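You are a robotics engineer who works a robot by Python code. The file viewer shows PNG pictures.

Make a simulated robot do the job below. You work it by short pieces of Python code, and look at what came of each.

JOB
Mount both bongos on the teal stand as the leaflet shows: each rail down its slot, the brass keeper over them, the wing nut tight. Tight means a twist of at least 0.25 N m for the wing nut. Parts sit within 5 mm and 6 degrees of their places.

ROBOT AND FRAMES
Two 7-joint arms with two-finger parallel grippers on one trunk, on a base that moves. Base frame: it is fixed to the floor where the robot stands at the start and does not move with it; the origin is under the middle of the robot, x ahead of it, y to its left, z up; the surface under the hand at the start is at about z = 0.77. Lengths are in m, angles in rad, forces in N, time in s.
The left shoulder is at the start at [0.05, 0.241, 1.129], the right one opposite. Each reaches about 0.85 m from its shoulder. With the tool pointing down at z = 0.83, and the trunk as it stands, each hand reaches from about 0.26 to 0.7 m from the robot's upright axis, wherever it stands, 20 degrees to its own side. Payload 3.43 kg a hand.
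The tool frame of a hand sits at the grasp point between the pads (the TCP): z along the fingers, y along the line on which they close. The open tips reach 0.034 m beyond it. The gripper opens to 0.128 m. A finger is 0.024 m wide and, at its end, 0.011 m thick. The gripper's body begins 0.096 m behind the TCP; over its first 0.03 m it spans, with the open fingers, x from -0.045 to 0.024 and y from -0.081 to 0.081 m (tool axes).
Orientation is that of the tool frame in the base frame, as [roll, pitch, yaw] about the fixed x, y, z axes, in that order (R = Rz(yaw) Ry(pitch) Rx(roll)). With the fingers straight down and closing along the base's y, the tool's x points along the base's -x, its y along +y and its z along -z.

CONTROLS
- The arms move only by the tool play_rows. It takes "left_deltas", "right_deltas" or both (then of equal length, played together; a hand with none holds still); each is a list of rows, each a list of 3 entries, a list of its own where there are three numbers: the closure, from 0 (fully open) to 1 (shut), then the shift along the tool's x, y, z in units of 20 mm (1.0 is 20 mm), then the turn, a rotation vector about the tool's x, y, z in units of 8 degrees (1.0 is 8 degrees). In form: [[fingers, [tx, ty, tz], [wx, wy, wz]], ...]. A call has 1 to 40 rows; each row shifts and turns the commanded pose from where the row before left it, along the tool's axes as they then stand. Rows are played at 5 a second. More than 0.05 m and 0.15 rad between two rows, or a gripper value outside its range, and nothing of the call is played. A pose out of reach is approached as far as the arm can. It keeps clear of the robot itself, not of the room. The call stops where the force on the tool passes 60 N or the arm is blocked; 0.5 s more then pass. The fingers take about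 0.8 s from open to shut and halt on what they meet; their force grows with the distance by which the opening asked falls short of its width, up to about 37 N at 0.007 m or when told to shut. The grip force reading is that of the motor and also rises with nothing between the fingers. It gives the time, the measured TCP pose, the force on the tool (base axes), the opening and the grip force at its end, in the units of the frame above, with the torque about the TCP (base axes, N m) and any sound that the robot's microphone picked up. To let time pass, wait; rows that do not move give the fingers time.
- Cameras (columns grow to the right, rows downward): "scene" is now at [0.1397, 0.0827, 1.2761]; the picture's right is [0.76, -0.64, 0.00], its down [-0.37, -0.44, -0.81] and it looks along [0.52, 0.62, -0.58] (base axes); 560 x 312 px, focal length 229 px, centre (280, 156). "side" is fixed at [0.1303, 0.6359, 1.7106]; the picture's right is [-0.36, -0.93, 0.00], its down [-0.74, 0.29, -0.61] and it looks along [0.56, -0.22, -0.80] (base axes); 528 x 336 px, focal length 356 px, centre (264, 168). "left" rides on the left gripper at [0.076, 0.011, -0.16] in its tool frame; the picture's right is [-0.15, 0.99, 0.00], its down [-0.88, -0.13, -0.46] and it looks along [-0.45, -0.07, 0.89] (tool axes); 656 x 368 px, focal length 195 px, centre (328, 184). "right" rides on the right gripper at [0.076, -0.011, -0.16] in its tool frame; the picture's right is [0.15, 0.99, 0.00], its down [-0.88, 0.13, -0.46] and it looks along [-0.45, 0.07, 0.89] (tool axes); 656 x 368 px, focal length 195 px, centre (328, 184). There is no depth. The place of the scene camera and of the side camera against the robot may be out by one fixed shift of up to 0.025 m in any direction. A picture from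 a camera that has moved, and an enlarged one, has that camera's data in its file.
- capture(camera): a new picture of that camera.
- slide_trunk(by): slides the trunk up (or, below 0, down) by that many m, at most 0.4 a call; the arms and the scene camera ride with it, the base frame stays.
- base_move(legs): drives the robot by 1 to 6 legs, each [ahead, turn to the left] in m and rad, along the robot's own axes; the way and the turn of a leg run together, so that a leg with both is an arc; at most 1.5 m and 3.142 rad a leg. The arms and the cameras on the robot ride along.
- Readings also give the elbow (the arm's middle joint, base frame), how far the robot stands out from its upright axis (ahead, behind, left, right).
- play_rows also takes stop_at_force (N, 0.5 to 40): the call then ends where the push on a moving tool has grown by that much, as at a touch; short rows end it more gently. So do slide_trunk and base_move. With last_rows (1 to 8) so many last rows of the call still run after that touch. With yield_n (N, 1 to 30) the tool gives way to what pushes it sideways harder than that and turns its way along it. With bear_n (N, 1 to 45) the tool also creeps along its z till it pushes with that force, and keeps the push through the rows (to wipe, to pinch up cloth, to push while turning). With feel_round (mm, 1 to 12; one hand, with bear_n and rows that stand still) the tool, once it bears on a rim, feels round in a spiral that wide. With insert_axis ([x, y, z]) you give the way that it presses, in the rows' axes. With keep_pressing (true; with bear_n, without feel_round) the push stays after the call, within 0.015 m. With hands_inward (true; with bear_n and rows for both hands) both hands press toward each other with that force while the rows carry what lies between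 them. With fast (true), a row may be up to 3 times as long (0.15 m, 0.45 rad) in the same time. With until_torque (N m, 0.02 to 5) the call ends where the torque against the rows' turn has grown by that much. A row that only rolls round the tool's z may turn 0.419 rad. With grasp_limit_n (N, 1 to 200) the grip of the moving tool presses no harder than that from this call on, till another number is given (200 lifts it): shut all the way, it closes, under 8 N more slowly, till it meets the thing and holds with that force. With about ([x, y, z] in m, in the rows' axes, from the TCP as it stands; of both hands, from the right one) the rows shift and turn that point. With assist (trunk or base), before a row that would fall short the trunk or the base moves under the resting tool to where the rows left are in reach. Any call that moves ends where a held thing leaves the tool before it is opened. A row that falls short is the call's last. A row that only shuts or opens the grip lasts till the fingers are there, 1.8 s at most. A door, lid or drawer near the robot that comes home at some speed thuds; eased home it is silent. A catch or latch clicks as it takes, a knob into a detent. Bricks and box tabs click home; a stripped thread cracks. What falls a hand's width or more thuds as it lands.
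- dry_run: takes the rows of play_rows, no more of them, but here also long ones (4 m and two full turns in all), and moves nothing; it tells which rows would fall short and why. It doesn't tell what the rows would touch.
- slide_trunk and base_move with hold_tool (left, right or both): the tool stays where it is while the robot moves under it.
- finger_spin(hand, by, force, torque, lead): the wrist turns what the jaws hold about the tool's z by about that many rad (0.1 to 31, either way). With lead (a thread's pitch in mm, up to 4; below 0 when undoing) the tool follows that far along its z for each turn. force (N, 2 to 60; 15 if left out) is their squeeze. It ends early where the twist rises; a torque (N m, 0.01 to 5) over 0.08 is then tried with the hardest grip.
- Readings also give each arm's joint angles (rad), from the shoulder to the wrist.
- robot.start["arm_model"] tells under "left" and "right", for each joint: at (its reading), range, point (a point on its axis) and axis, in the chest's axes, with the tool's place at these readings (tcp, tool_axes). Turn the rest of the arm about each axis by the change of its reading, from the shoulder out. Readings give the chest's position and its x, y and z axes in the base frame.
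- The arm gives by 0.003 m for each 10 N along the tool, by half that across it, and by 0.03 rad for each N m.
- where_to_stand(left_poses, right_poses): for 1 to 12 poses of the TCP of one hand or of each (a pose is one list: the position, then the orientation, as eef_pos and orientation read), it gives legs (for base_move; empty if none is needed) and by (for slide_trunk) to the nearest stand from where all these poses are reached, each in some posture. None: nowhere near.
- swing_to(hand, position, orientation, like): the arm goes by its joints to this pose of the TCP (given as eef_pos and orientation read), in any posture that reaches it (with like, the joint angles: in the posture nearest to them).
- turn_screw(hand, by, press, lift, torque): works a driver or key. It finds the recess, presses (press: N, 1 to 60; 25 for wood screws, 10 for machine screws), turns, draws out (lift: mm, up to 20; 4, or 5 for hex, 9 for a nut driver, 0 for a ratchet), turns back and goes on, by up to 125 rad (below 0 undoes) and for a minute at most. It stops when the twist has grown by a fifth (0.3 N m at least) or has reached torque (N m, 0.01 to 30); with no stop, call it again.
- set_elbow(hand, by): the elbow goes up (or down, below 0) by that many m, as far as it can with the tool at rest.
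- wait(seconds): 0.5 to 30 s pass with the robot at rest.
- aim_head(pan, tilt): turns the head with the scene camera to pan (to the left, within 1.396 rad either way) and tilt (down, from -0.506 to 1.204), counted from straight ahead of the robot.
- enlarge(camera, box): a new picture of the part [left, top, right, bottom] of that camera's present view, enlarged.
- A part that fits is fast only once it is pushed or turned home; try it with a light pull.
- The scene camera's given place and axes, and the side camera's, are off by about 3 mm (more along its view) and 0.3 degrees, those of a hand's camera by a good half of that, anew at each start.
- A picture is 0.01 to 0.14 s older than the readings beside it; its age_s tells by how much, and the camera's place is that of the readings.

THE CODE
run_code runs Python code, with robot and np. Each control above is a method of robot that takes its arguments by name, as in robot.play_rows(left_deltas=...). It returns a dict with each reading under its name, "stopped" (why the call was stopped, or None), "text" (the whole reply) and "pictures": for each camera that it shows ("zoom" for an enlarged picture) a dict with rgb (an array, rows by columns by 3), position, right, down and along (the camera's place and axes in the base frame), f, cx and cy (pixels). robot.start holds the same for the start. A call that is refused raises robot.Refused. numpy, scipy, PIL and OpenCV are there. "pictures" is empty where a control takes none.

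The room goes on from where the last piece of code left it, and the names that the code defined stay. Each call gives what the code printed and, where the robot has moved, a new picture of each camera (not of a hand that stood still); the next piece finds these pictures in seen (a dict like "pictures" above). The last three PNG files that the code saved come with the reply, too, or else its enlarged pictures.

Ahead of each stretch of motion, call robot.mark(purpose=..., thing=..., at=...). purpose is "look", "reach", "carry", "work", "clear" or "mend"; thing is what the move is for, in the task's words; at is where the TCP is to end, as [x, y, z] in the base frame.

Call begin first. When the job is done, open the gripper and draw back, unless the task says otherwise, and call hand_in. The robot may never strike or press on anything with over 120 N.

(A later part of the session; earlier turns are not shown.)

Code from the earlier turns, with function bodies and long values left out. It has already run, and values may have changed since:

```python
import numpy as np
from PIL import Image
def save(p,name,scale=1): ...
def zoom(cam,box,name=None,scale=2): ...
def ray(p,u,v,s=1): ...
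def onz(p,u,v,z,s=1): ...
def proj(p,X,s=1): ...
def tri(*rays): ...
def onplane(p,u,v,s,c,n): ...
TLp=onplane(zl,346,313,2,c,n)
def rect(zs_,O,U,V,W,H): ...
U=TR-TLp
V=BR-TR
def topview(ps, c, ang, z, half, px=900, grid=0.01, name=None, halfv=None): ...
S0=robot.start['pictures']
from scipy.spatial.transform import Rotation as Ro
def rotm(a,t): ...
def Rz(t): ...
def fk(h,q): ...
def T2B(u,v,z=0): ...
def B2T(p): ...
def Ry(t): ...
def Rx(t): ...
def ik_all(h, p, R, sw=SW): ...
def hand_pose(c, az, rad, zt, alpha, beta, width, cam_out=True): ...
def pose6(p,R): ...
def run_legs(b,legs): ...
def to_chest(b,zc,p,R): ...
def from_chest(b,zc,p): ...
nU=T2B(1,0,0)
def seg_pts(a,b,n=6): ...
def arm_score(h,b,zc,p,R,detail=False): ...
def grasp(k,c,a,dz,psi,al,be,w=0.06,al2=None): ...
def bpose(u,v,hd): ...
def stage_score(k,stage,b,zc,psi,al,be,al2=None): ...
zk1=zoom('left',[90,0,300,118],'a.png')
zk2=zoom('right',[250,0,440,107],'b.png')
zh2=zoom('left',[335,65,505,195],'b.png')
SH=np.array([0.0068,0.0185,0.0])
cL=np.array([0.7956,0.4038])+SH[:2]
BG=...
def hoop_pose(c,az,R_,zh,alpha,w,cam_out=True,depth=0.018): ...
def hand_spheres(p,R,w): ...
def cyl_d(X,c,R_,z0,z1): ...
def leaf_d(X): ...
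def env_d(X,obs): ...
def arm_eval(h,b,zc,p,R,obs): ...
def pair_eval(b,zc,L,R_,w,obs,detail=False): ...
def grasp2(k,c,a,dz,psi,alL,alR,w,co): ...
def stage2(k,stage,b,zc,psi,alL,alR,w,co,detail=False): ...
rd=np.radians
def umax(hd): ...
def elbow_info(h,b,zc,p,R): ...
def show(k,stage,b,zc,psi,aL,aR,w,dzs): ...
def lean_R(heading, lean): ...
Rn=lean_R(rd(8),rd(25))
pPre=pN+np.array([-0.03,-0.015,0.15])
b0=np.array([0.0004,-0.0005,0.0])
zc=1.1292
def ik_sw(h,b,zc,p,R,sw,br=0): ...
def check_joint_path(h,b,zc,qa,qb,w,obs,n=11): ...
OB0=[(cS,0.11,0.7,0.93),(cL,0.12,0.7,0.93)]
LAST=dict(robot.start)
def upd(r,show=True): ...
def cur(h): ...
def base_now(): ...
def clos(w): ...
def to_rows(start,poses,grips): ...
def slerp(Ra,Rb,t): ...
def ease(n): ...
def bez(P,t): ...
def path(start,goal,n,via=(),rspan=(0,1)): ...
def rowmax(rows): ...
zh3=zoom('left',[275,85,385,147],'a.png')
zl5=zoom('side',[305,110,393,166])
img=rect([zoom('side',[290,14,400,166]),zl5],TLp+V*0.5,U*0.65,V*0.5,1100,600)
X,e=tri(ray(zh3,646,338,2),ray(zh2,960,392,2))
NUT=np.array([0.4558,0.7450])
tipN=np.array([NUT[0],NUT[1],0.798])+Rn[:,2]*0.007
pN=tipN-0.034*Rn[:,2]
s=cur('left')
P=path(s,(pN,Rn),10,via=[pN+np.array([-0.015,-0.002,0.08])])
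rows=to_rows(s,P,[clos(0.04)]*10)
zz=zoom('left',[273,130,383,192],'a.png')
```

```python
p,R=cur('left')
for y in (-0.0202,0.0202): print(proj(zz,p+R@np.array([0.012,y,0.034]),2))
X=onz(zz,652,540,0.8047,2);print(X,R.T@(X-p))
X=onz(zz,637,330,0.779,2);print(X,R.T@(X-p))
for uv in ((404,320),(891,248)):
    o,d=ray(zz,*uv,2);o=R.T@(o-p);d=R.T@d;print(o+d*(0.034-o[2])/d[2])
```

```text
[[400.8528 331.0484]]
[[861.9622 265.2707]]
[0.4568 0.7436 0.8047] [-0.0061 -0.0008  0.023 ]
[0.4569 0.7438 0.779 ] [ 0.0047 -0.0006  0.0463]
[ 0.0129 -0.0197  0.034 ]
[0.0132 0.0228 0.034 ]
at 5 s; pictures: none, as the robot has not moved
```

```python
CMD={'left':(pN-(np.array([0.4176,0.7306,0.9722])-pPre),Rn),'right':cur('right')}
def apply_rows(st,rows):
    p,R=st
    for g,t,w in rows: p=p+R@(np.array(t)*0.02);R=R@Ro.from_rotvec(np.array(w)*rd(8)).as_matrix()
    return p,R
def play(L=None,R=None,show=True,**kw):
    a={}
    if L is not None: a['left_deltas']=L
    if R is not None: a['right_deltas']=R
    r=robot.play_rows(**a,**kw);upd(r,False)
    for h,rows in (('left',L),('right',R)):
        if rows is not None:
            CMD[h]=apply_rows(CMD[h],rows) if not r['stopped'] else cur(h)
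    if show: brief(r,[h for h,x in (('left',L),('right',R)) if x is not None])
    return r
def brief(r,hs=('left','right')):
    skip=('trunk travel','chest axes','head pan','stands out')
    for ln in r['text'].split('\n'):
        if ln.startswith(skip): continue
        if any(ln.startswith(h) for h in ('left','right') if h not in hs): continue
        print(ln)
    for h in hs: print(h,'meas-cmd',(cur(h)[0]-CMD[h][0]).round(4),'rot',np.degrees(Ro.from_matrix(cur(h)[1]@CMD[h][1].T).as_rotvec()).round(2))
rows=[[clos(0.04),[-0.15,-0.1,0],[0,0,0]],[1,[0,0,0],[0,0,0]]]
r=play(L=rows,grasp_limit_n=20)
pG=CMD['left'][0].copy()
NT=T2B(0.64,0.07)[:2]
pT=pG+np.array([NT[0]-0.4565,NT[1]-0.7425,0.004])
s=CMD['left']
Pn=path(s,(pT,Rn),30,via=[pG+[0,0,0.24],pG+[-0.02,-0.03,0.33],pT+[-0.04,0.12,0.30],pT+[0,0,0.16]])
for p,R in Pn[::2]:
    X,rr=hand_spheres(p,R,0.018);nb=p+R[:,2]*0.03-[0,0,0.0]
    print(p,'hand %.3f nut %.3f'%((env_d(X,OB0)-rr).min(),env_d((nb-[0,0,0.005])[None],OB0)[0]-0.025),elbow_info('left',b0,zc,p,R)[:45])
rowsN=to_rows(s,Pn,[1]*30);print(rowmax(rowsN));print(robot.dry_run(left_deltas=rowsN)['text'])
```

```text
time: 6.7
left_eef_pos: [0.4465, 0.7415, 0.8231]
left_orientation: [-3.141, 0.437, -3.002]
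left_force: [0.5, 0.6, -0.7]
left_wrist_torque: [0.0, 0.05, 0.02]
left_gripper_width: 0.0169
left_grip_force: 16.7
left_joint angles: [0.531, 0.986, 0.349, 0.803, 0.808, -1.415, -0.67]
left_elbow: [0.1513, 0.506, 0.9985]
left joints allow a turn about the tool's z of: [2.443, -4.014]
robot x, y, heading: [0.0026, 0.0027, -0.002]
chest position: [0.0004, 0.0001, 1.1306]
left meas-cmd [ 0.0008 -0.0004 -0.0009] rot [-0.03 -0.04 -0.02]
[0.4456 0.7419 0.8399] hand 0.045 nut 0.088 d0.575 sw   -5.. 120 wall first 0.253 worst 0
[0.4453 0.7408 0.8813] hand 0.046 nut 0.089 d0.570 sw   -5.. 110 wall first 0.249 worst 0
[0.445  0.7364 0.931 ] hand 0.050 nut 0.089 d0.566 sw   -5.. 100 wall first 0.245 worst 0
[0.4458 0.7244 0.9827] hand 0.062 nut 0.089 d0.560 sw   -5..  90 wall first 0.244 worst 0
[0.4495 0.6998 1.0293] hand 0.070 nut 0.070 d0.549 sw   10..  85 wall first 0.223 worst 0
[0.4582 0.6587 1.0647] hand 0.069 nut 0.056 d0.530 sw   30..  80 wall first 0.195 worst 0
[0.4727 0.6009 1.0841] hand 0.082 nut 0.059 d0.503 sw   40..  85 wall first 0.190 worst 0
[0.4922 0.531  1.0854] hand 0.083 nut 0.061 d0.472 sw   45..  90 wall first 0.200 worst 0
[0.5141 0.4574 1.0689] hand 0.093 nut 0.086 d0.445 sw   50.. 100 wall first 0.219 worst 0
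[0.5352 0.3898 1.0376] hand 0.134 nut 0.131 d0.427 sw   50.. 110 wall first 0.253 worst 0
[0.5525 0.3357 0.9963] hand 0.126 nut 0.111 d0.419 sw   45.. 120 wall first 0.299 worst 0
[0.5647 0.2984 0.9508] hand 0.120 nut 0.111 d0.419 sw   40.. 125 wall first 0.335 worst 0
[0.5719 0.2768 0.9065] hand 0.123 nut 0.116 d0.423 sw   25.. 130 wall first 0.392 worst 0
[0.5751 0.267  0.8681] hand 0.126 nut 0.119 d0.429 sw   -5.. 130 wall first 0.500 worst 0
[0.5761 0.264  0.8387] hand 0.126 nut 0.120 d0.434 sw   -5.. 130 wall first 0.497 worst 0
(np.float64(0.039634443819768175), np.float64(0.0))
every row is in reach
at 7 s; pictures: scene, left, side
```

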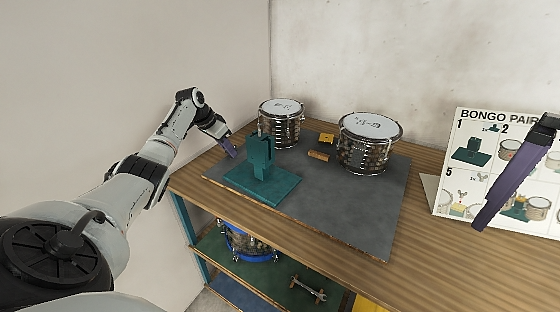

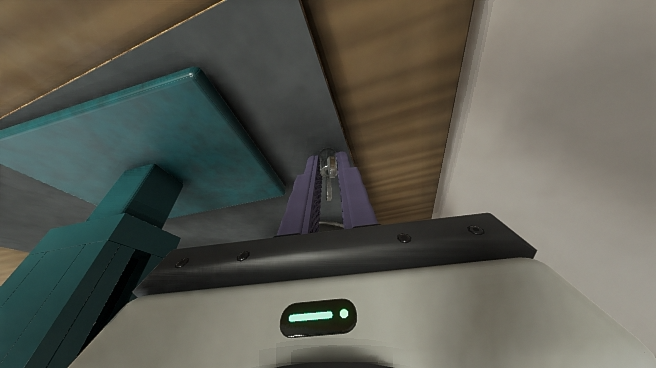

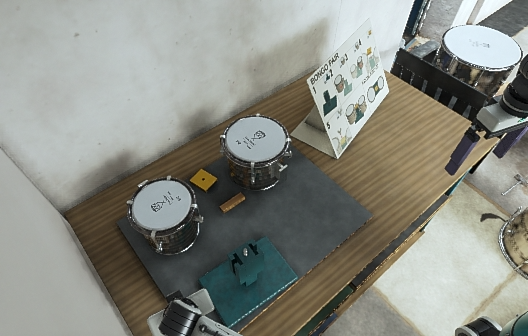

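```python
Pn=path(s,(pT,Rn),26,via=[pG+[0,0,0.22],pG+[-0.02,-0.03,0.30],pT+[-0.04,0.12,0.27],pT+[0,0,0.14]])
print(min(env_d((p+R[:,2]*0.03-[0,0,0.005])[None],OB0)[0]-0.025 for p,R in Pn))
rowsN=to_rows(s,Pn,[1]*26);print(rowmax(rowsN))
robot.mark(purpose='carry',thing='wing nut (out from under the left bongo\'s place)',at=list(map(float,pT-[0,0,0.004])))
r=play(L=rowsN)
def line(h,d,n,g):
    s=CMD[h];return to_rows(s,[(s[0]+np.array(d)*(i+1)/n,s[1]) for i in range(n)],[g]*n)
r=play(L=line('left',[0,0,-0.006],4,1),stop_at_force=3)
zz=zoom('left',[273,130,383,192],'a.png')
```

```text
0.033363075572407294
(np.float64(0.04550034571475383), np.float64(0.0))
time: 12.3
left_eef_pos: [0.5757, 0.2638, 0.8263]
left_orientation: [-3.141, 0.437, -3.003]
left_force: [-0.9, -0.3, 0.0]
left_wrist_torque: [0.01, -0.03, 0.01]
left_gripper_width: 0.0166
left_grip_force: 17.6
left_joint angles: [0.85, 0.696, -0.834, 1.681, 0.724, -1.524, 0.82]
left_elbow: [0.244, 0.4302, 0.977]
left joints allow a turn about the tool's z of: [4.014, -3.142]
robot x, y, heading: [0.0026, 0.0027, -0.002]
chest position: [0.0009, -0.0001, 1.1302]
left meas-cmd [-0.0005  0.     -0.0017] rot [-0.03 -0.04 -0.07]
time: 13.9
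left_eef_pos: [0.5764, 0.2629, 0.8234]
left_orientation: [3.141, 0.436, -3.002]
left_force: [0.4, 0.4, 0.9]
left_wrist_torque: [0.03, -0.02, -0.01]
left_gripper_width: 0.0166
left_grip_force: 16.8
left_joint angles: [0.843, 0.696, -0.836, 1.679, 0.719, -1.517, 0.822]
left_elbow: [0.2447, 0.4287, 0.9736]
left joints allow a turn about the tool's z of: [4.189, -3.142]
robot x, y, heading: [0.0026, 0.0027, -0.002]
chest position: [0.0009, -0.0001, 1.1301]
stopped in row 4 (left hand): the force on the tool changed by as much as was asked; the commanded pose now lies on the row's line, as far along as the tool got
left meas-cmd [0. 0. 0.] rot [0. 0. 0.]
at 14 s; pictures: scene, left, side, a.png
```

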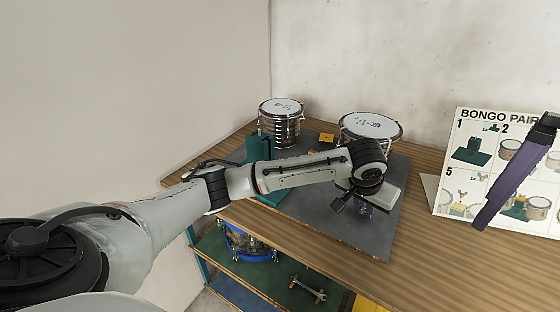

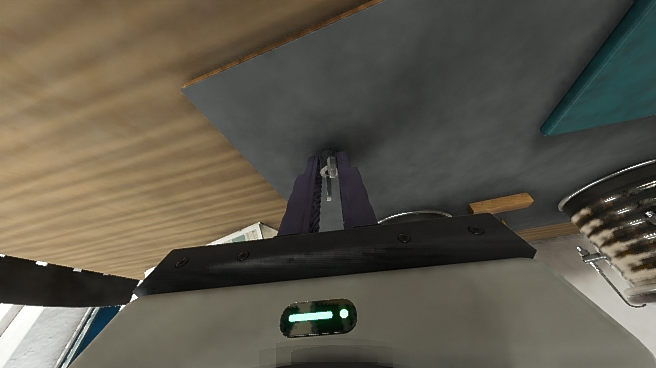

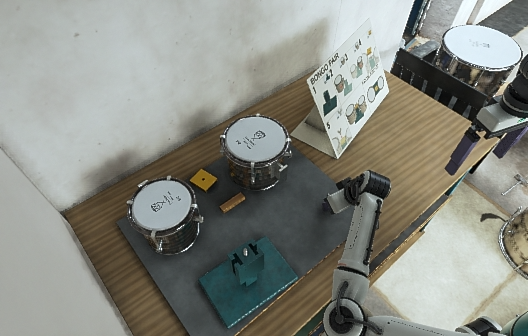

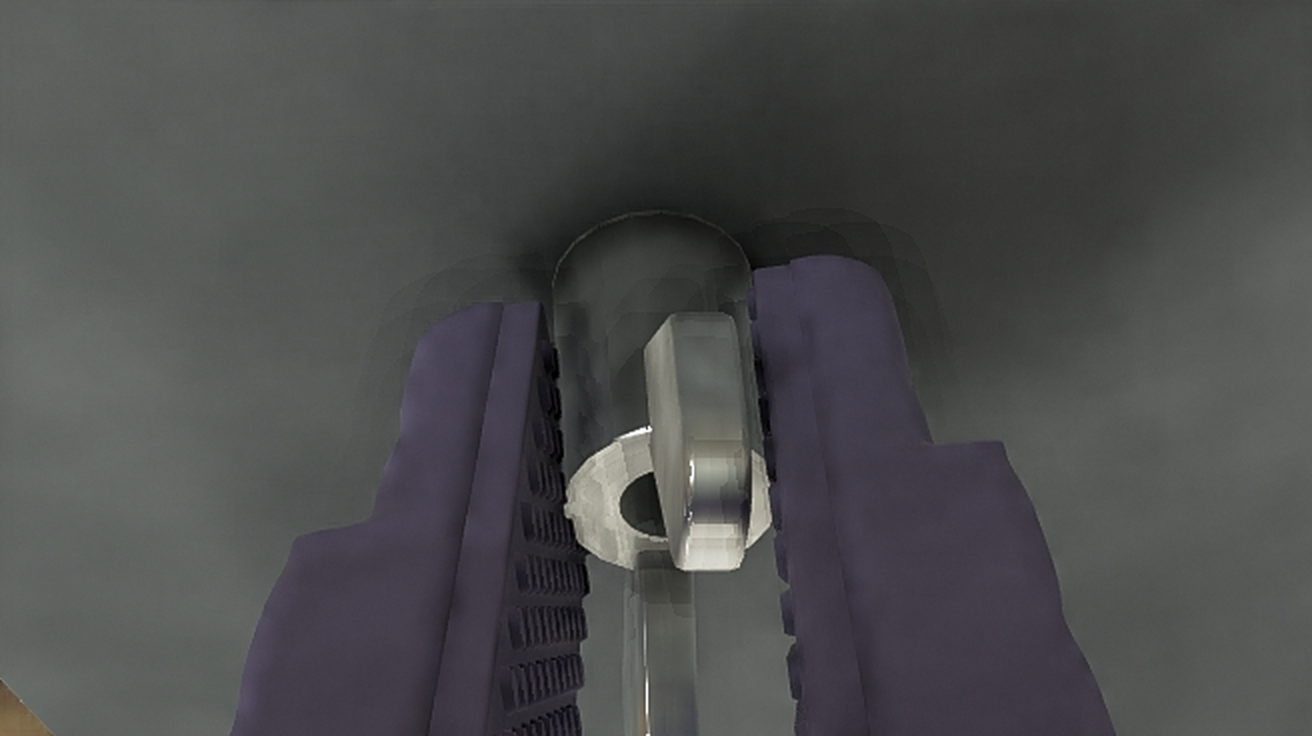

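```python
CMD['left']=(np.array([0.5762,0.2638,0.8234]),Rn)
NUT2=np.array([0.4568,0.7436])+cur('left')[0][:2]-np.array([0.4465,0.7415]);print('nut',NUT2)
def swivel(h):
    q=np.array(LAST[h+'_joint angles']);p,R,P,A=fk(h,q);sw=rd(np.arange(-180,180,1.));Q,E,mg,W,d=ik_all(h,p,R,sw)
    return np.degrees(sw[np.linalg.norm(E-P[3],axis=1).argmin()]),d
print(swivel('left'),swivel('right'))
A0=bpose(0.19,0.135,0);ZC=1.22
WG=0.07
GL,GR=grasp2('L',cL,BG['L']['a0'],0,rd(-95),rd(30),rd(30),WG,(1,0))
gl=to_chest(A0,ZC,*GL);gr=to_chest(A0,ZC,*GR);print(gl,gr)
b0,zc=base_now()
RL=(from_chest(b0,zc,np.array([0.56,0.13,-0.16])),gl[1]);RR=(from_chest(b0,zc,np.array([0.56,-0.13,-0.16])),gr[1])
print(elbow_info('left',b0,zc,*RL));print(elbow_info('right',b0,zc,*RR))
n=18
PL=path(CMD['left'],RL,n,via=[CMD['left'][0]+[-0.01,0,0.13],RL[0]+[0,0.05,0]],rspan=(0.2,1))
PR=path(CMD['right'],RR,n,via=[np.array([0.50,-0.14,1.05])])
for (a,b) in list(zip(PL,PR))[::3]:
    XL,rL=hand_spheres(*a,0.05);XR,rR=hand_spheres(*b,0.1)
    print(a[0],b[0],'hh %.3f'%(np.linalg.norm(XL[:,None]-XR[None],axis=-1)-rL[:,None]-rR[None]).min(),'env %.3f %.3f'%((env_d(XL,OB0)-rL).min(),(env_d(XR,OB0)-rR).min()))
rl=[[clos(0.045),[0,0,0],[0,0,0]]]+to_rows(CMD['left'],PL,[clos(0.045)]*6+[clos(WG)]*(n-6))
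rr_=[[0,[0,0,0],[0,0,0]]]+to_rows(CMD['right'],PR,[clos(WG)]*n)
print(rowmax(rl),rowmax(rr_));print(robot.dry_run(left_deltas=rl,right_deltas=rr_)['text'])
```

```text
nut [0.5867 0.265 ]
(np.float64(59.00000000000001), np.float64(0.43715983740090747)) (np.float64(78.0), np.float64(0.5011069188854744))
(array([ 0.7119,  0.1233, -0.3051]), array([[ 0.0454,  0.8651,  0.4995],
       [ 0.999 , -0.0393, -0.0227],
       [ 0.    ,  0.5   , -0.866 ]])) (array([ 0.7024, -0.0863, -0.3051]), array([[ 0.0454,  0.8651,  0.4995],
       [ 0.999 , -0.0393, -0.0227],
       [-0.    ,  0.5   , -0.866 ]]))
d0.409 sw   45.. 135 wall first 0.417 worst 0.352 q [ 1.2   0.49 -0.96  1.81  0.85 -1.78 -0.62]
d0.411 sw   45.. 120 wall first 1.051 worst 1.051 q [ 1.21  0.46 -0.97  1.8   0.82 -1.82  2.6 ]
[0.5755 0.2637 0.8327] [ 0.4431 -0.0013  1.0864] hh 0.117 env 0.121 0.396
[0.5719 0.2582 0.8757] [ 0.4586 -0.0355  1.0755] hh 0.145 env 0.127 0.382
[0.5675 0.2377 0.9224] [ 0.4822 -0.0774  1.0564] hh 0.152 env 0.133 0.367
[0.5639 0.2021 0.9537] [ 0.5094 -0.1109  1.0304] hh 0.165 env 0.153 0.348
[0.5618 0.1644 0.9669] [ 0.5348 -0.1279  1.0023] hh 0.130 env 0.187 0.329
[0.5612 0.1379 0.9699] [ 0.5535 -0.1317  0.9793] hh 0.109 env 0.198 0.313
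(np.float64(0.01729641606326629), np.float64(0.16487756036286144)) (np.float64(0.01772687974819476), np.float64(0.12741404464434486))
every row is in reach
at 14 s; pictures: scene, side
```

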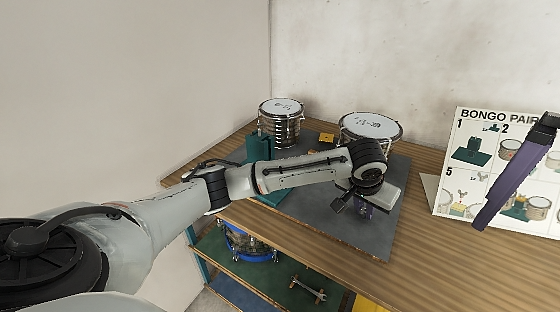

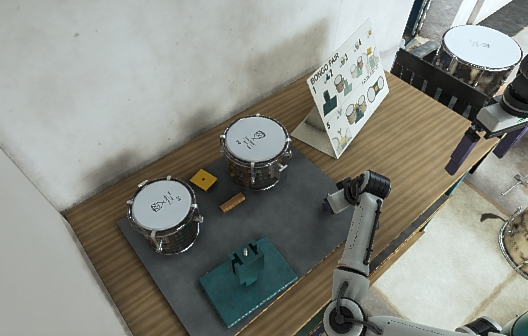

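```python
n=22
PL=path(CMD['left'],RL,n,via=[CMD['left'][0]+[-0.01,0,0.14],RL[0]+[0,0.05,0]],rspan=(0.22,1))
PR=path(CMD['right'],RR,n,via=[np.array([0.50,-0.14,1.05])])
rl=[[clos(0.045),[0,0,0],[0,0,0]]]+to_rows(CMD['left'],PL,[clos(0.045)]*7+[clos(WG)]*(n-7))
rr_=[[0,[0,0,0],[0,0,0]]]+to_rows(CMD['right'],PR,[clos(WG)]*n)
print(rowmax(rl),rowmax(rr_))
robot.mark(purpose='clear',thing='wing nut',at=list(map(float,RL[0])))
r=play(L=rl,R=rr_,grasp_limit_n=200)
print(swivel('left'),swivel('right'))
def body_move(fn,**kw):
    b1,z1=base_now();rel={h:to_chest(b1,z1,*CMD[h]) for h in CMD}
    r=fn(**kw);upd(r,False);b2,z2=base_now()
    for h in CMD: CMD[h]=(from_chest(b2,z2,rel[h][0]),Rz(b2[2])@rel[h][1])
    brief(r);print('table pose',B2T(b2)[:2],np.degrees(b2[2])-18,z2);return r
robot.mark(purpose='reach',thing='large bongo',at=list(map(float,GL[0])))
r=body_move(robot.slide_trunk,by=0.09)
```

```text
(np.float64(0.014540577262657648), np.float64(0.13853193813930212)) (np.float64(0.014478415244991927), np.float64(0.10437831351401049))
time: 19.4
left_eef_pos: [0.562, 0.1281, 0.9688]
left_orientation: [2.624, -0.001, 1.525]
left_force: [0.3, 0.3, 0.1]
left_wrist_torque: [0.01, -0.01, 0.01]
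left_gripper_width: 0.07
left_grip_force: 0.0
left_joint angles: [1.311, 0.539, -1.107, 1.794, 0.948, -1.682, -0.555]
left_elbow: [0.3194, 0.3825, 1.0717]
right_eef_pos: [0.5616, -0.1307, 0.9702]
right_orientation: [2.621, 0.0, 1.521]
right_force: [0.4, 0.1, 0.0]
right_wrist_torque: [0.0, -0.01, -0.02]
right_gripper_width: 0.0702
right_grip_force: 0.1
right_joint angles: [1.628, 0.59, -1.506, 1.791, 1.143, -1.489, 2.824]
right_elbow: [0.3162, -0.3953, 1.1472]
left joints allow a turn about the tool's z of: [2.618, -3.84]
right joints allow a turn about the tool's z of: [0.175, -5.934]
robot x, y, heading: [0.0026, 0.0027, -0.002]
chest position: [-0.0009, -0.0004, 1.1324]
left meas-cmd [ 0.0008 -0.0007 -0.0013] rot [ 0.07  0.34 -0.02]
right meas-cmd [0.001  0.0005 0.0001] rot [ 0.01  0.17 -0.25]
(np.float64(68.0), np.float64(0.4119301412888826)) (np.float64(89.0), np.float64(0.41264169685063085))
time: 21.0
left_eef_pos: [0.5622, 0.1283, 1.0577]
left_orientation: [2.624, 0.0, 1.525]
left_force: [-0.5, 0.2, -1.3]
left_wrist_torque: [0.03, -0.01, -0.03]
left_gripper_width: 0.07
left_grip_force: 0.0
left_joint angles: [1.325, 0.546, -1.119, 1.798, 0.962, -1.677, -0.548]
left_elbow: [0.3192, 0.3876, 1.1609]
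right_eef_pos: [0.5621, -0.1314, 1.06]
right_orientation: [2.621, 0.0, 1.523]
right_force: [0.4, 0.4, 0.2]
right_wrist_torque: [0.01, -0.01, 0.03]
right_gripper_width: 0.0702
right_grip_force: 0.0
right_joint angles: [1.648, 0.592, -1.525, 1.791, 1.157, -1.477, 2.827]
right_elbow: [0.3189, -0.3962, 1.2406]
robot x, y, heading: [0.0026, 0.0027, -0.002]
chest position: [-0.0, 0.0002, 1.2206]
left meas-cmd [ 0.0001 -0.0011 -0.0006] rot [ 0.02  0.34 -0.02]
right meas-cmd [ 0.0006 -0.0008  0.0017] rot [ 0.01  0.17 -0.14]
table pose [0.0001 0.0002] -18.114591559026163 1.2206
at 21 s; pictures: scene, right, left, side
```

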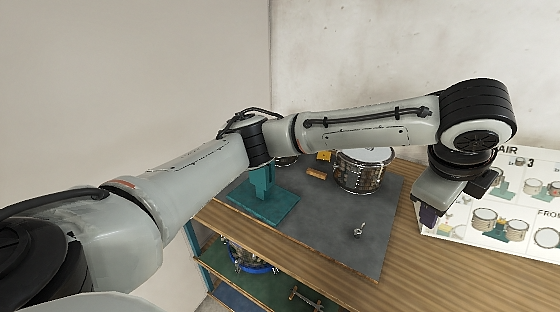

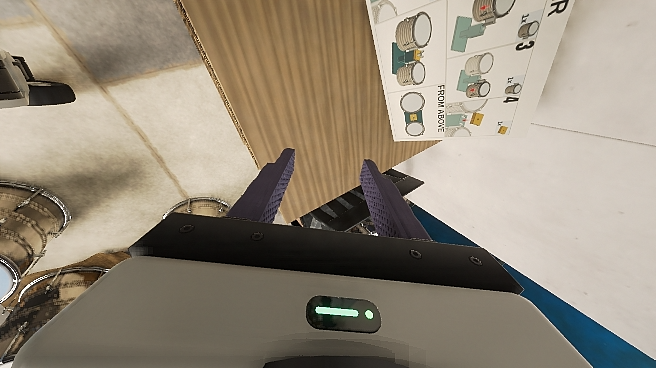

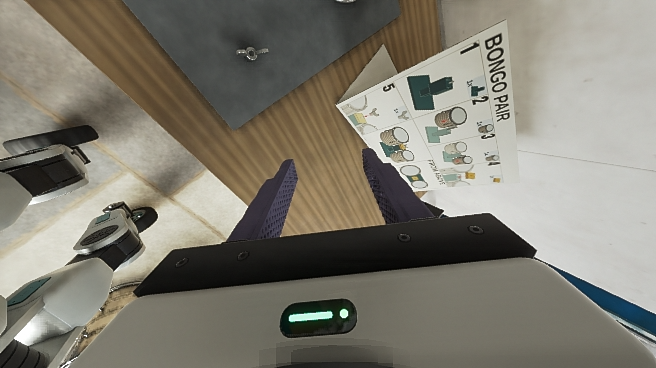

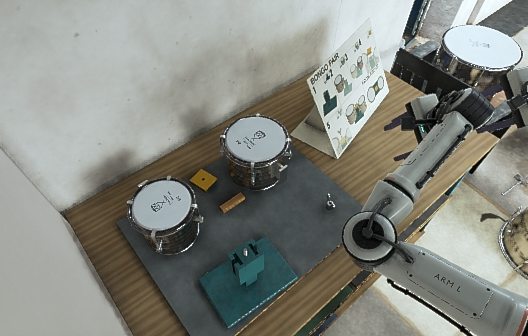

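```python
za_=zoom('left',[0,115,200,290],'a.png');zb_=zoom('right',[0,45,140,124],'b.png')
```

```text
at 21 s; pictures: a.png, b.png
```

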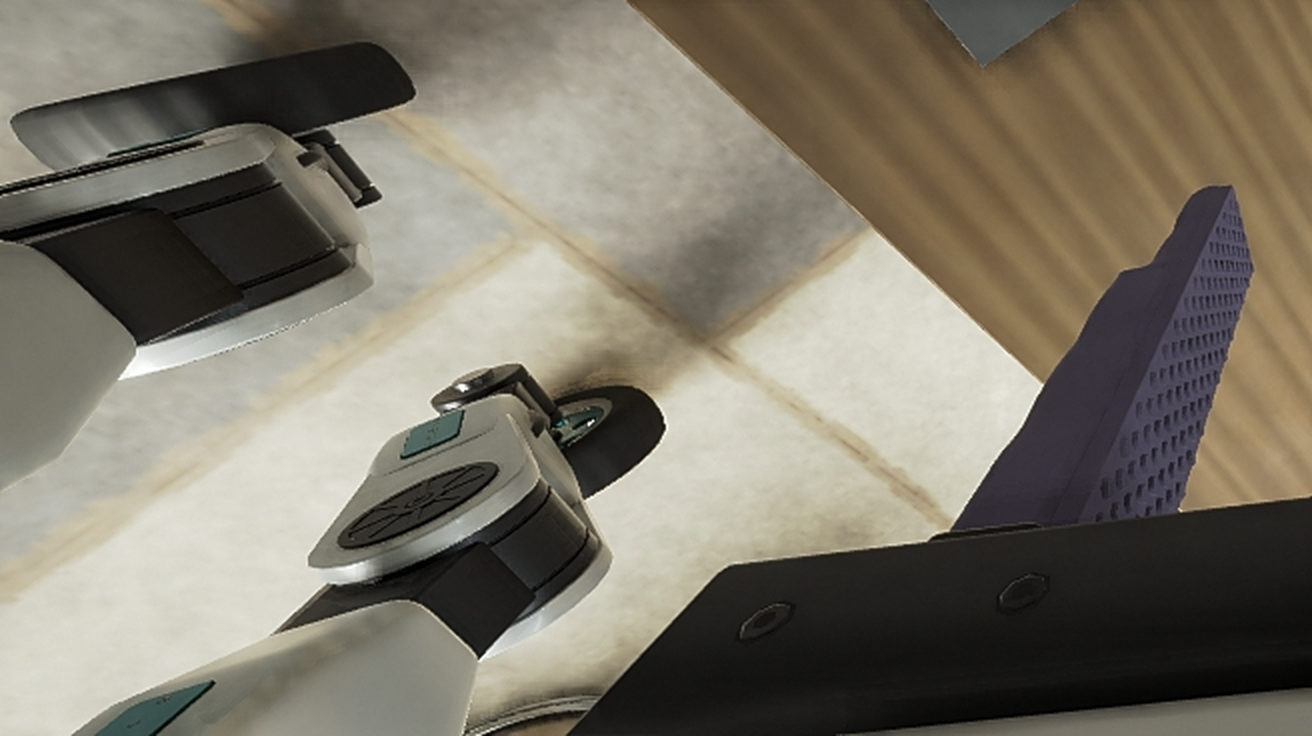

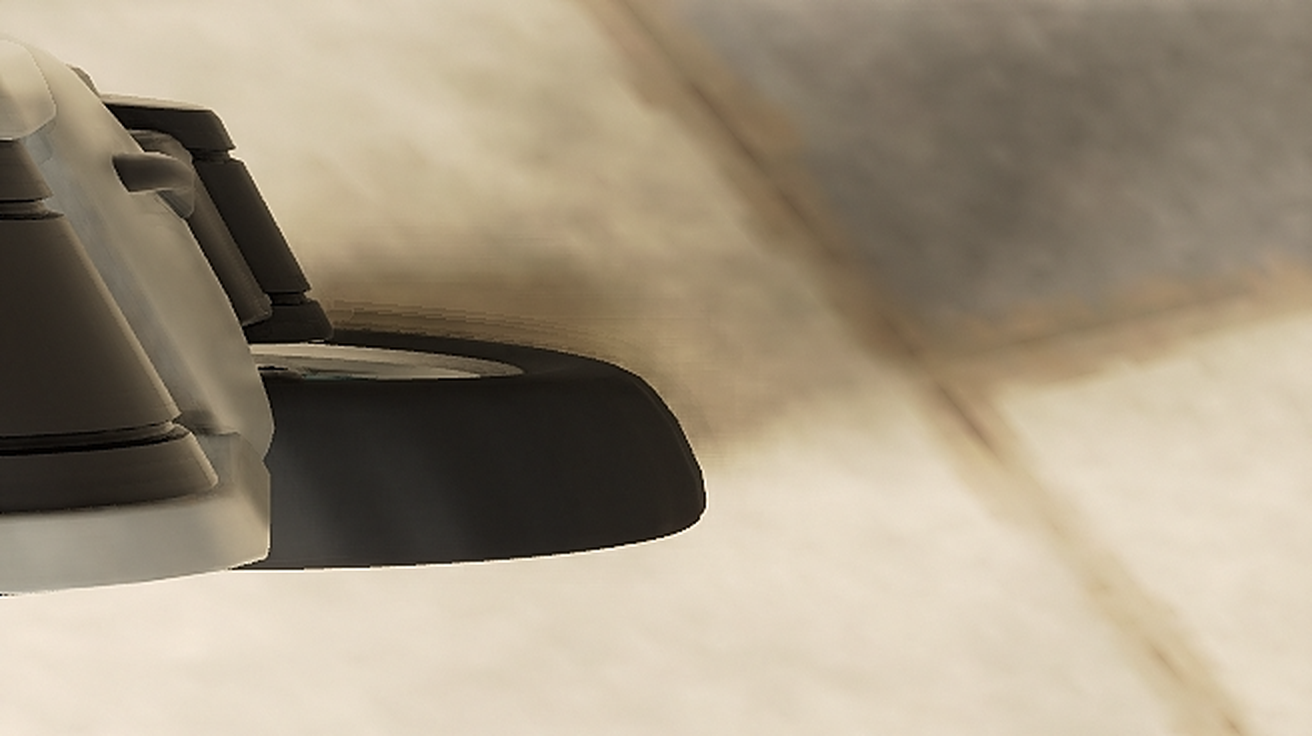

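```python
print('R knee outer front',tri(ray(za_,610,560,2),ray(zb_,270,550,2)))
print('R knee inner top',tri(ray(za_,530,470,2),ray(zb_,55,100,2)))
print('R wheel front',onz(zb_,704,505,0.06,2),onz(zb_,704,505,0.10,2),tri(ray(za_,663,430,2),ray(zb_,704,500,2)))
print('L wheel front',onz(za_,380,45,0.06,2),onz(za_,414,92,0.06,2))
print('mat FR',onz(za_,982,67,0.779,2),B2T(onz(za_,982,67,0.779,2)))
print('table edge',B2T(onz(za_,630,2,0.77,2)),B2T(onz(za_,1040,383,0.77,2)))
# lowest shelf edge: start pictures of the right hand camera and the scene camera
for z in (0.12,0.16,0.2): print(z,B2T(onz(zk2,770,689,z,2)),B2T(onz(zk1,1250,700,z,2)))
```

```text
R knee outer front (array([ 0.123 , -0.1768,  0.4352]), [0.0010466277043107359, 0.001046627704310719])
R knee inner top (array([ 0.1251, -0.0817,  0.4328]), [0.004227314567139238, 0.004227314567139153])
R wheel front [ 0.0652 -0.2175  0.06  ] [ 0.0797 -0.2116  0.1   ] (array([ 0.0906, -0.205 ,  0.1335]), [0.0018005861745014182, 0.001800586174501382])
L wheel front [0.0667 0.2191 0.06  ] [0.0657 0.1747 0.06  ]
mat FR [0.5146 0.1532 0.779 ] [ 0.5367 -0.0133  0.779 ]
table edge [0.4504 0.0726 0.77  ] [ 0.4532 -0.1588  0.77  ]
0.12 [0.4511 0.047  0.12  ] [0.4528 0.0664 0.12  ]
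0.16 [0.4473 0.0412 0.16  ] [0.4517 0.075  0.16  ]
0.2 [0.4436 0.0353 0.2   ] [0.4506 0.0837 0.2   ]
at 21 s; pictures: none, as the robot has not moved
```

```python
Sc=S0['scene']
for uv in ((264,155),(222,295),(205,288),(186,311)): pass
for uv in ((207,287),(187,310)): print('floor line scene',B2T(onz(Sc,*uv,0.0)+SH))
Sl=S0['left']
for uv in ((386,30),(380,2)): print('floor line left',B2T(onz(Sl,*uv,0.0)))
print('table left edge',B2T(onz(zh2,1215,20,0.77,2)),B2T(onz(zh2,1252,700,0.77,2)))
def robot_spheres(qs,w):
    X=[];r=[]
    for h in ('left','right'):
        p,R,P,A=fk(h,qs[h]);a,b=hand_spheres(p,R,w);X+=list(a);r+=list(b)
        X+=[P[1],(P[1]+P[3])/2,P[3],(P[3]+P[5])/2];r+=[0.08,0.06,0.07,0.05]
    return np.array(X),np.array(r)
FOOT=np.array([[0.135,0.185,0],[0.135,-0.185,0],[0.09,0.22,0],[0.09,-0.22,0],[-0.28,0.15,0],[-0.28,-0.15,0]])
def check_drive(legs,obs,w=0.07,qs=None,b=None,extra=None):
    qs=qs or {h:np.array(LAST[h+'_joint angles']) for h in ('left','right')}
    X,r=robot_spheres(qs,w);b_,z=base_now()
    if b is None: b=np.array(LAST['robot x, y, heading'],float)
    for a,t in legs:
        for f in np.linspace(0.2,1,5):
            bb=run_legs(b,[(a*f,t*f)]);Xw=from_chest(bb,z,X);d=env_d(Xw,obs)-r
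            s='%s %4.0f  arms %.3f (%d) table %.3f'%(B2T(bb)[:2].round(3),np.degrees(bb[2])-18,d.min(),d.argmin(),0.447-(from_chest(bb,0,FOOT)@nU).max())
            if extra: s+=extra(bb,z)
            print(s)
        b=run_legs(b,[(a,t)])
legs=[[0.03,rd(80)],[0.04,0],[0.176*rd(62),-rd(62)]]
check_drive(legs,OB0)
```

```text
floor line scene [0.4641 0.6879 0.    ]
floor line scene [ 0.3348  0.6908 -0.    ]
floor line left [0.3336 0.6962 0.    ]
floor line left [0.2149 0.7051 0.    ]
table left edge [0.5774 0.6977 0.77  ] [0.9104 0.7021 0.77  ]
[0.009 0.001]   -2  arms 0.190 (4) table 0.296
[0.015 0.001]   14  arms 0.120 (4) table 0.256
[0.021 0.004]   30  arms 0.119 (4) table 0.217
[0.025 0.007]   46  arms 0.093 (22) table 0.195
[0.029 0.012]   62  arms 0.087 (4) table 0.182
[0.033 0.019]   62  arms 0.080 (4) table 0.178
[0.036 0.026]   62  arms 0.073 (4) table 0.174
[0.04  0.033]   62  arms 0.066 (4) table 0.170
[0.044 0.04 ]   62  arms 0.059 (4) table 0.167
[0.048 0.047]   62  arms 0.052 (4) table 0.163
[0.069 0.079]   49  arms 0.068 (16) table 0.149
[0.097 0.105]   37  arms 0.035 (16) table 0.131
[0.13  0.124]   25  arms 0.031 (16) table 0.118
[0.166 0.136]   12  arms 0.037 (0) table 0.110
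[0.203 0.14 ]   -0  arms 0.091 (22) table 0.108
at 21 s; pictures: none, as the robot has not moved
```

```python
WALL=0.70
legs=[[0.02,rd(74)],[0.046,0],[0.162*rd(56),-rd(56)]]
check_drive(legs,OB0)
robot.mark(purpose='reach',thing='large bongo',at=list(map(float,GL[0])))
r=upd(robot.aim_head(pan=-0.05,tilt=0.75),False)
r=body_move(robot.base_move,legs=[list(map(float,l)) for l in legs])
```

```text
[0.007 0.001]   -3  arms 0.192 (4) table 0.294
[0.011 0.001]   11  arms 0.136 (4) table 0.267
[0.015 0.003]   26  arms 0.106 (4) table 0.229
[0.018 0.005]   41  arms 0.104 (22) table 0.205
[0.021 0.008]   56  arms 0.103 (4) table 0.193
[0.026 0.015]   56  arms 0.096 (4) table 0.188
[0.031 0.023]   56  arms 0.088 (4) table 0.183
[0.036 0.031]   56  arms 0.080 (4) table 0.178
[0.042 0.038]   56  arms 0.073 (4) table 0.173
[0.047 0.046]   56  arms 0.065 (4) table 0.168
[0.067 0.07 ]   45  arms 0.060 (18) table 0.154
[0.091 0.09 ]   33  arms 0.042 (16) table 0.141
[0.119 0.105]   22  arms 0.041 (0) table 0.132
[0.15  0.114]   11  arms 0.042 (0) table 0.129
[0.181 0.117]   -0  arms 0.100 (22) table 0.130
time: 33.4
left_eef_pos: [0.6092, 0.4765, 1.0599]
left_orientation: [2.624, 0.0, 1.876]
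left_force: [0.2, 0.4, -0.7]
left_wrist_torque: [0.0, -0.05, 0.04]
left_gripper_width: 0.07
left_grip_force: 0.2
left_joint angles: [1.326, 0.545, -1.117, 1.794, 0.963, -1.679, -0.552]
left_elbow: [0.289, 0.6354, 1.1594]
right_eef_pos: [0.6972, 0.2326, 1.0596]
right_orientation: [2.619, 0.003, 1.874]
right_force: [0.9, -0.5, -0.6]
right_wrist_torque: [-0.01, -0.02, 0.01]
right_gripper_width: 0.0702
right_grip_force: 0.1
right_joint angles: [1.648, 0.59, -1.522, 1.791, 1.157, -1.482, 2.826]
right_elbow: [0.5601, -0.1002, 1.2452]
robot x, y, heading: [0.1291, 0.1607, 0.345]
chest position: [0.1255, 0.1626, 1.22]
stops so far: 1
stopped in leg 3: the robot was blocked (the scanner: something stands in the base's way); the commanded pose is now the measured one
left meas-cmd [-0.0011  0.0012  0.0023] rot [-0.1   0.33  0.21]
right meas-cmd [-0.001  0.002  0.002] rot [-0.18  0.    0.09]
table pose [0.1696 0.1159] 1.7670439320134008 1.22
at 33 s; pictures: scene, right, left, side
```

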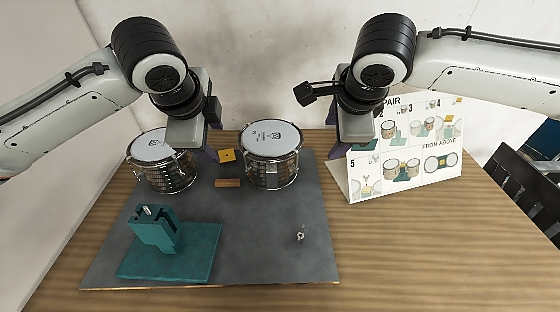

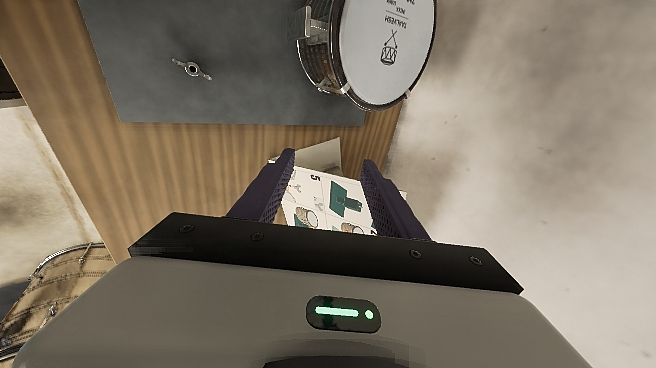

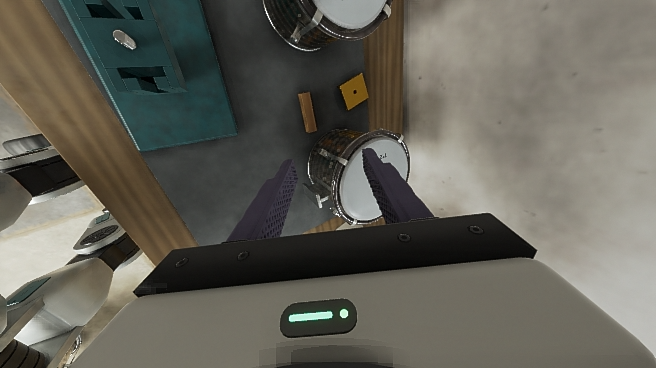

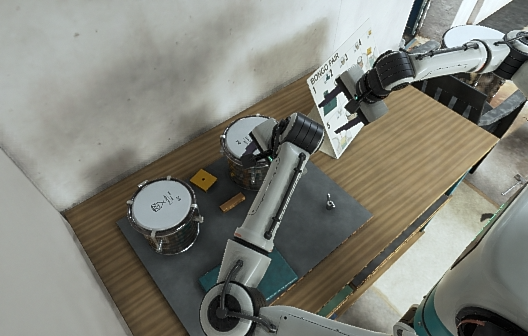

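```python
CMD={h:cur(h) for h in ('left','right')}
zL_s=zoom('scene',[222,115,318,195],'a.png');zL_r=zoom('right',[280,0,450,115],'b.png');zL_l=zoom('left',[295,120,425,230],'c.png')
zS_s=zoom('scene',[105,195,215,257]);zS_l=zoom('left',[60,0,220,110])
```

```text
at 33 s; pictures: a.png, b.png, c.png
```

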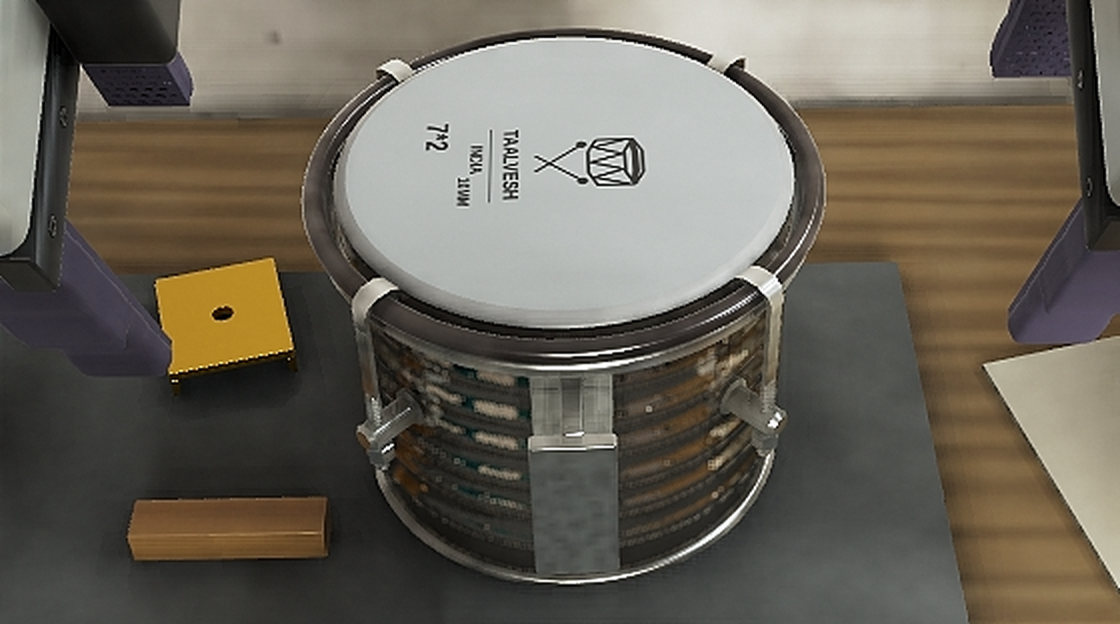

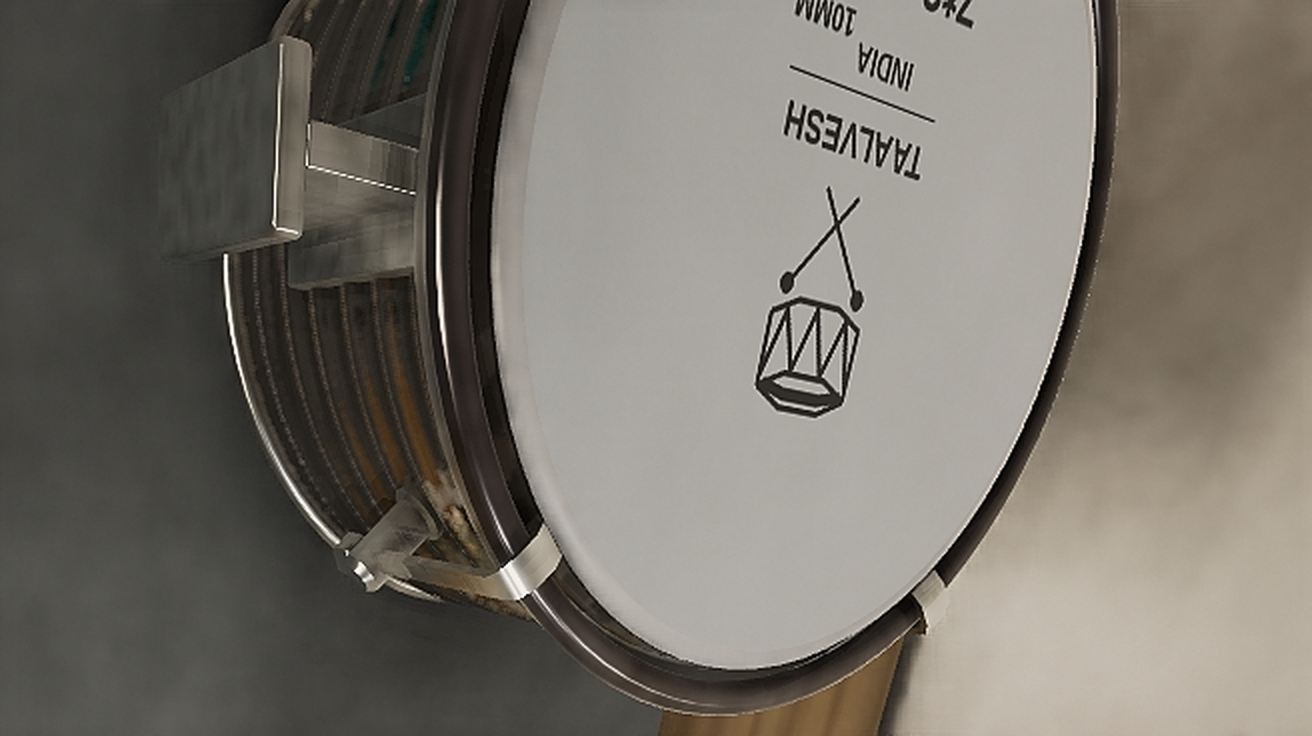

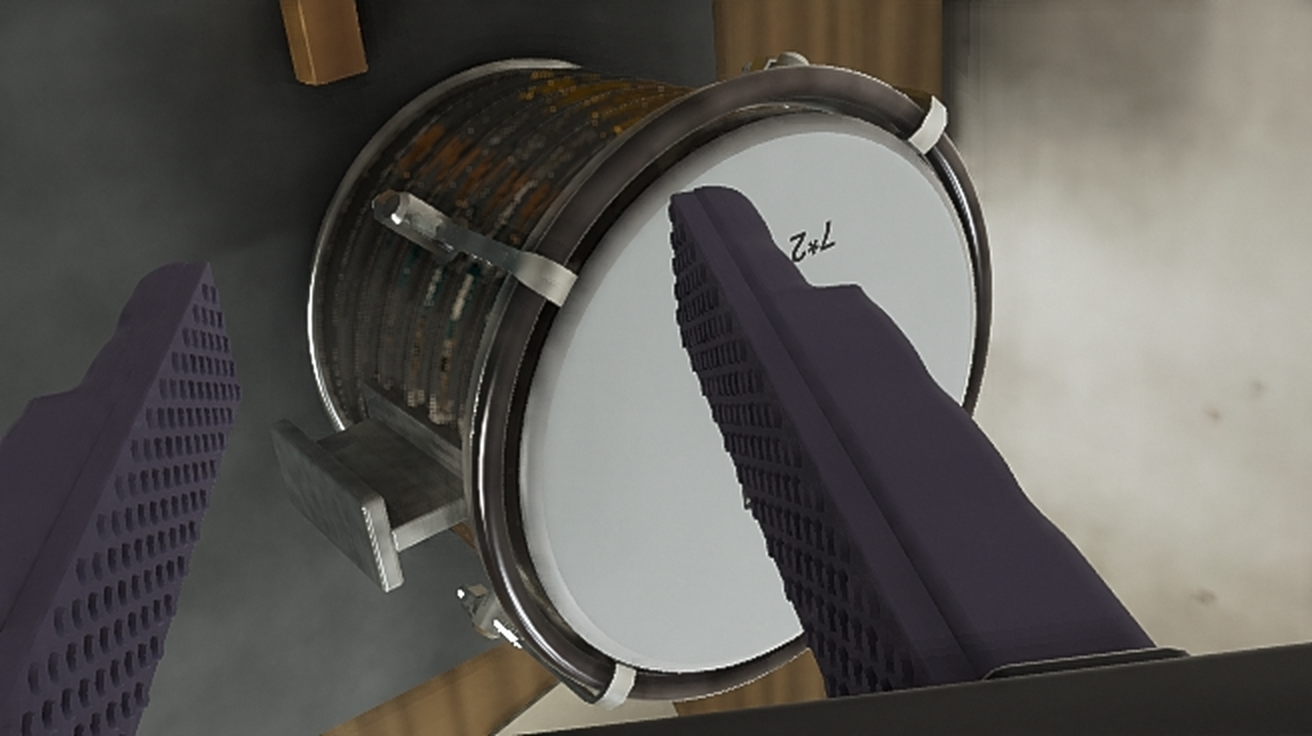

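```python
save(zS_s,'a.png',2);save(zS_l,'b.png',2)
zL_side=zoom('side',[200,105,310,195],'c.png')
```

```text
at 33 s; pictures: a.png, b.png, c.png
```

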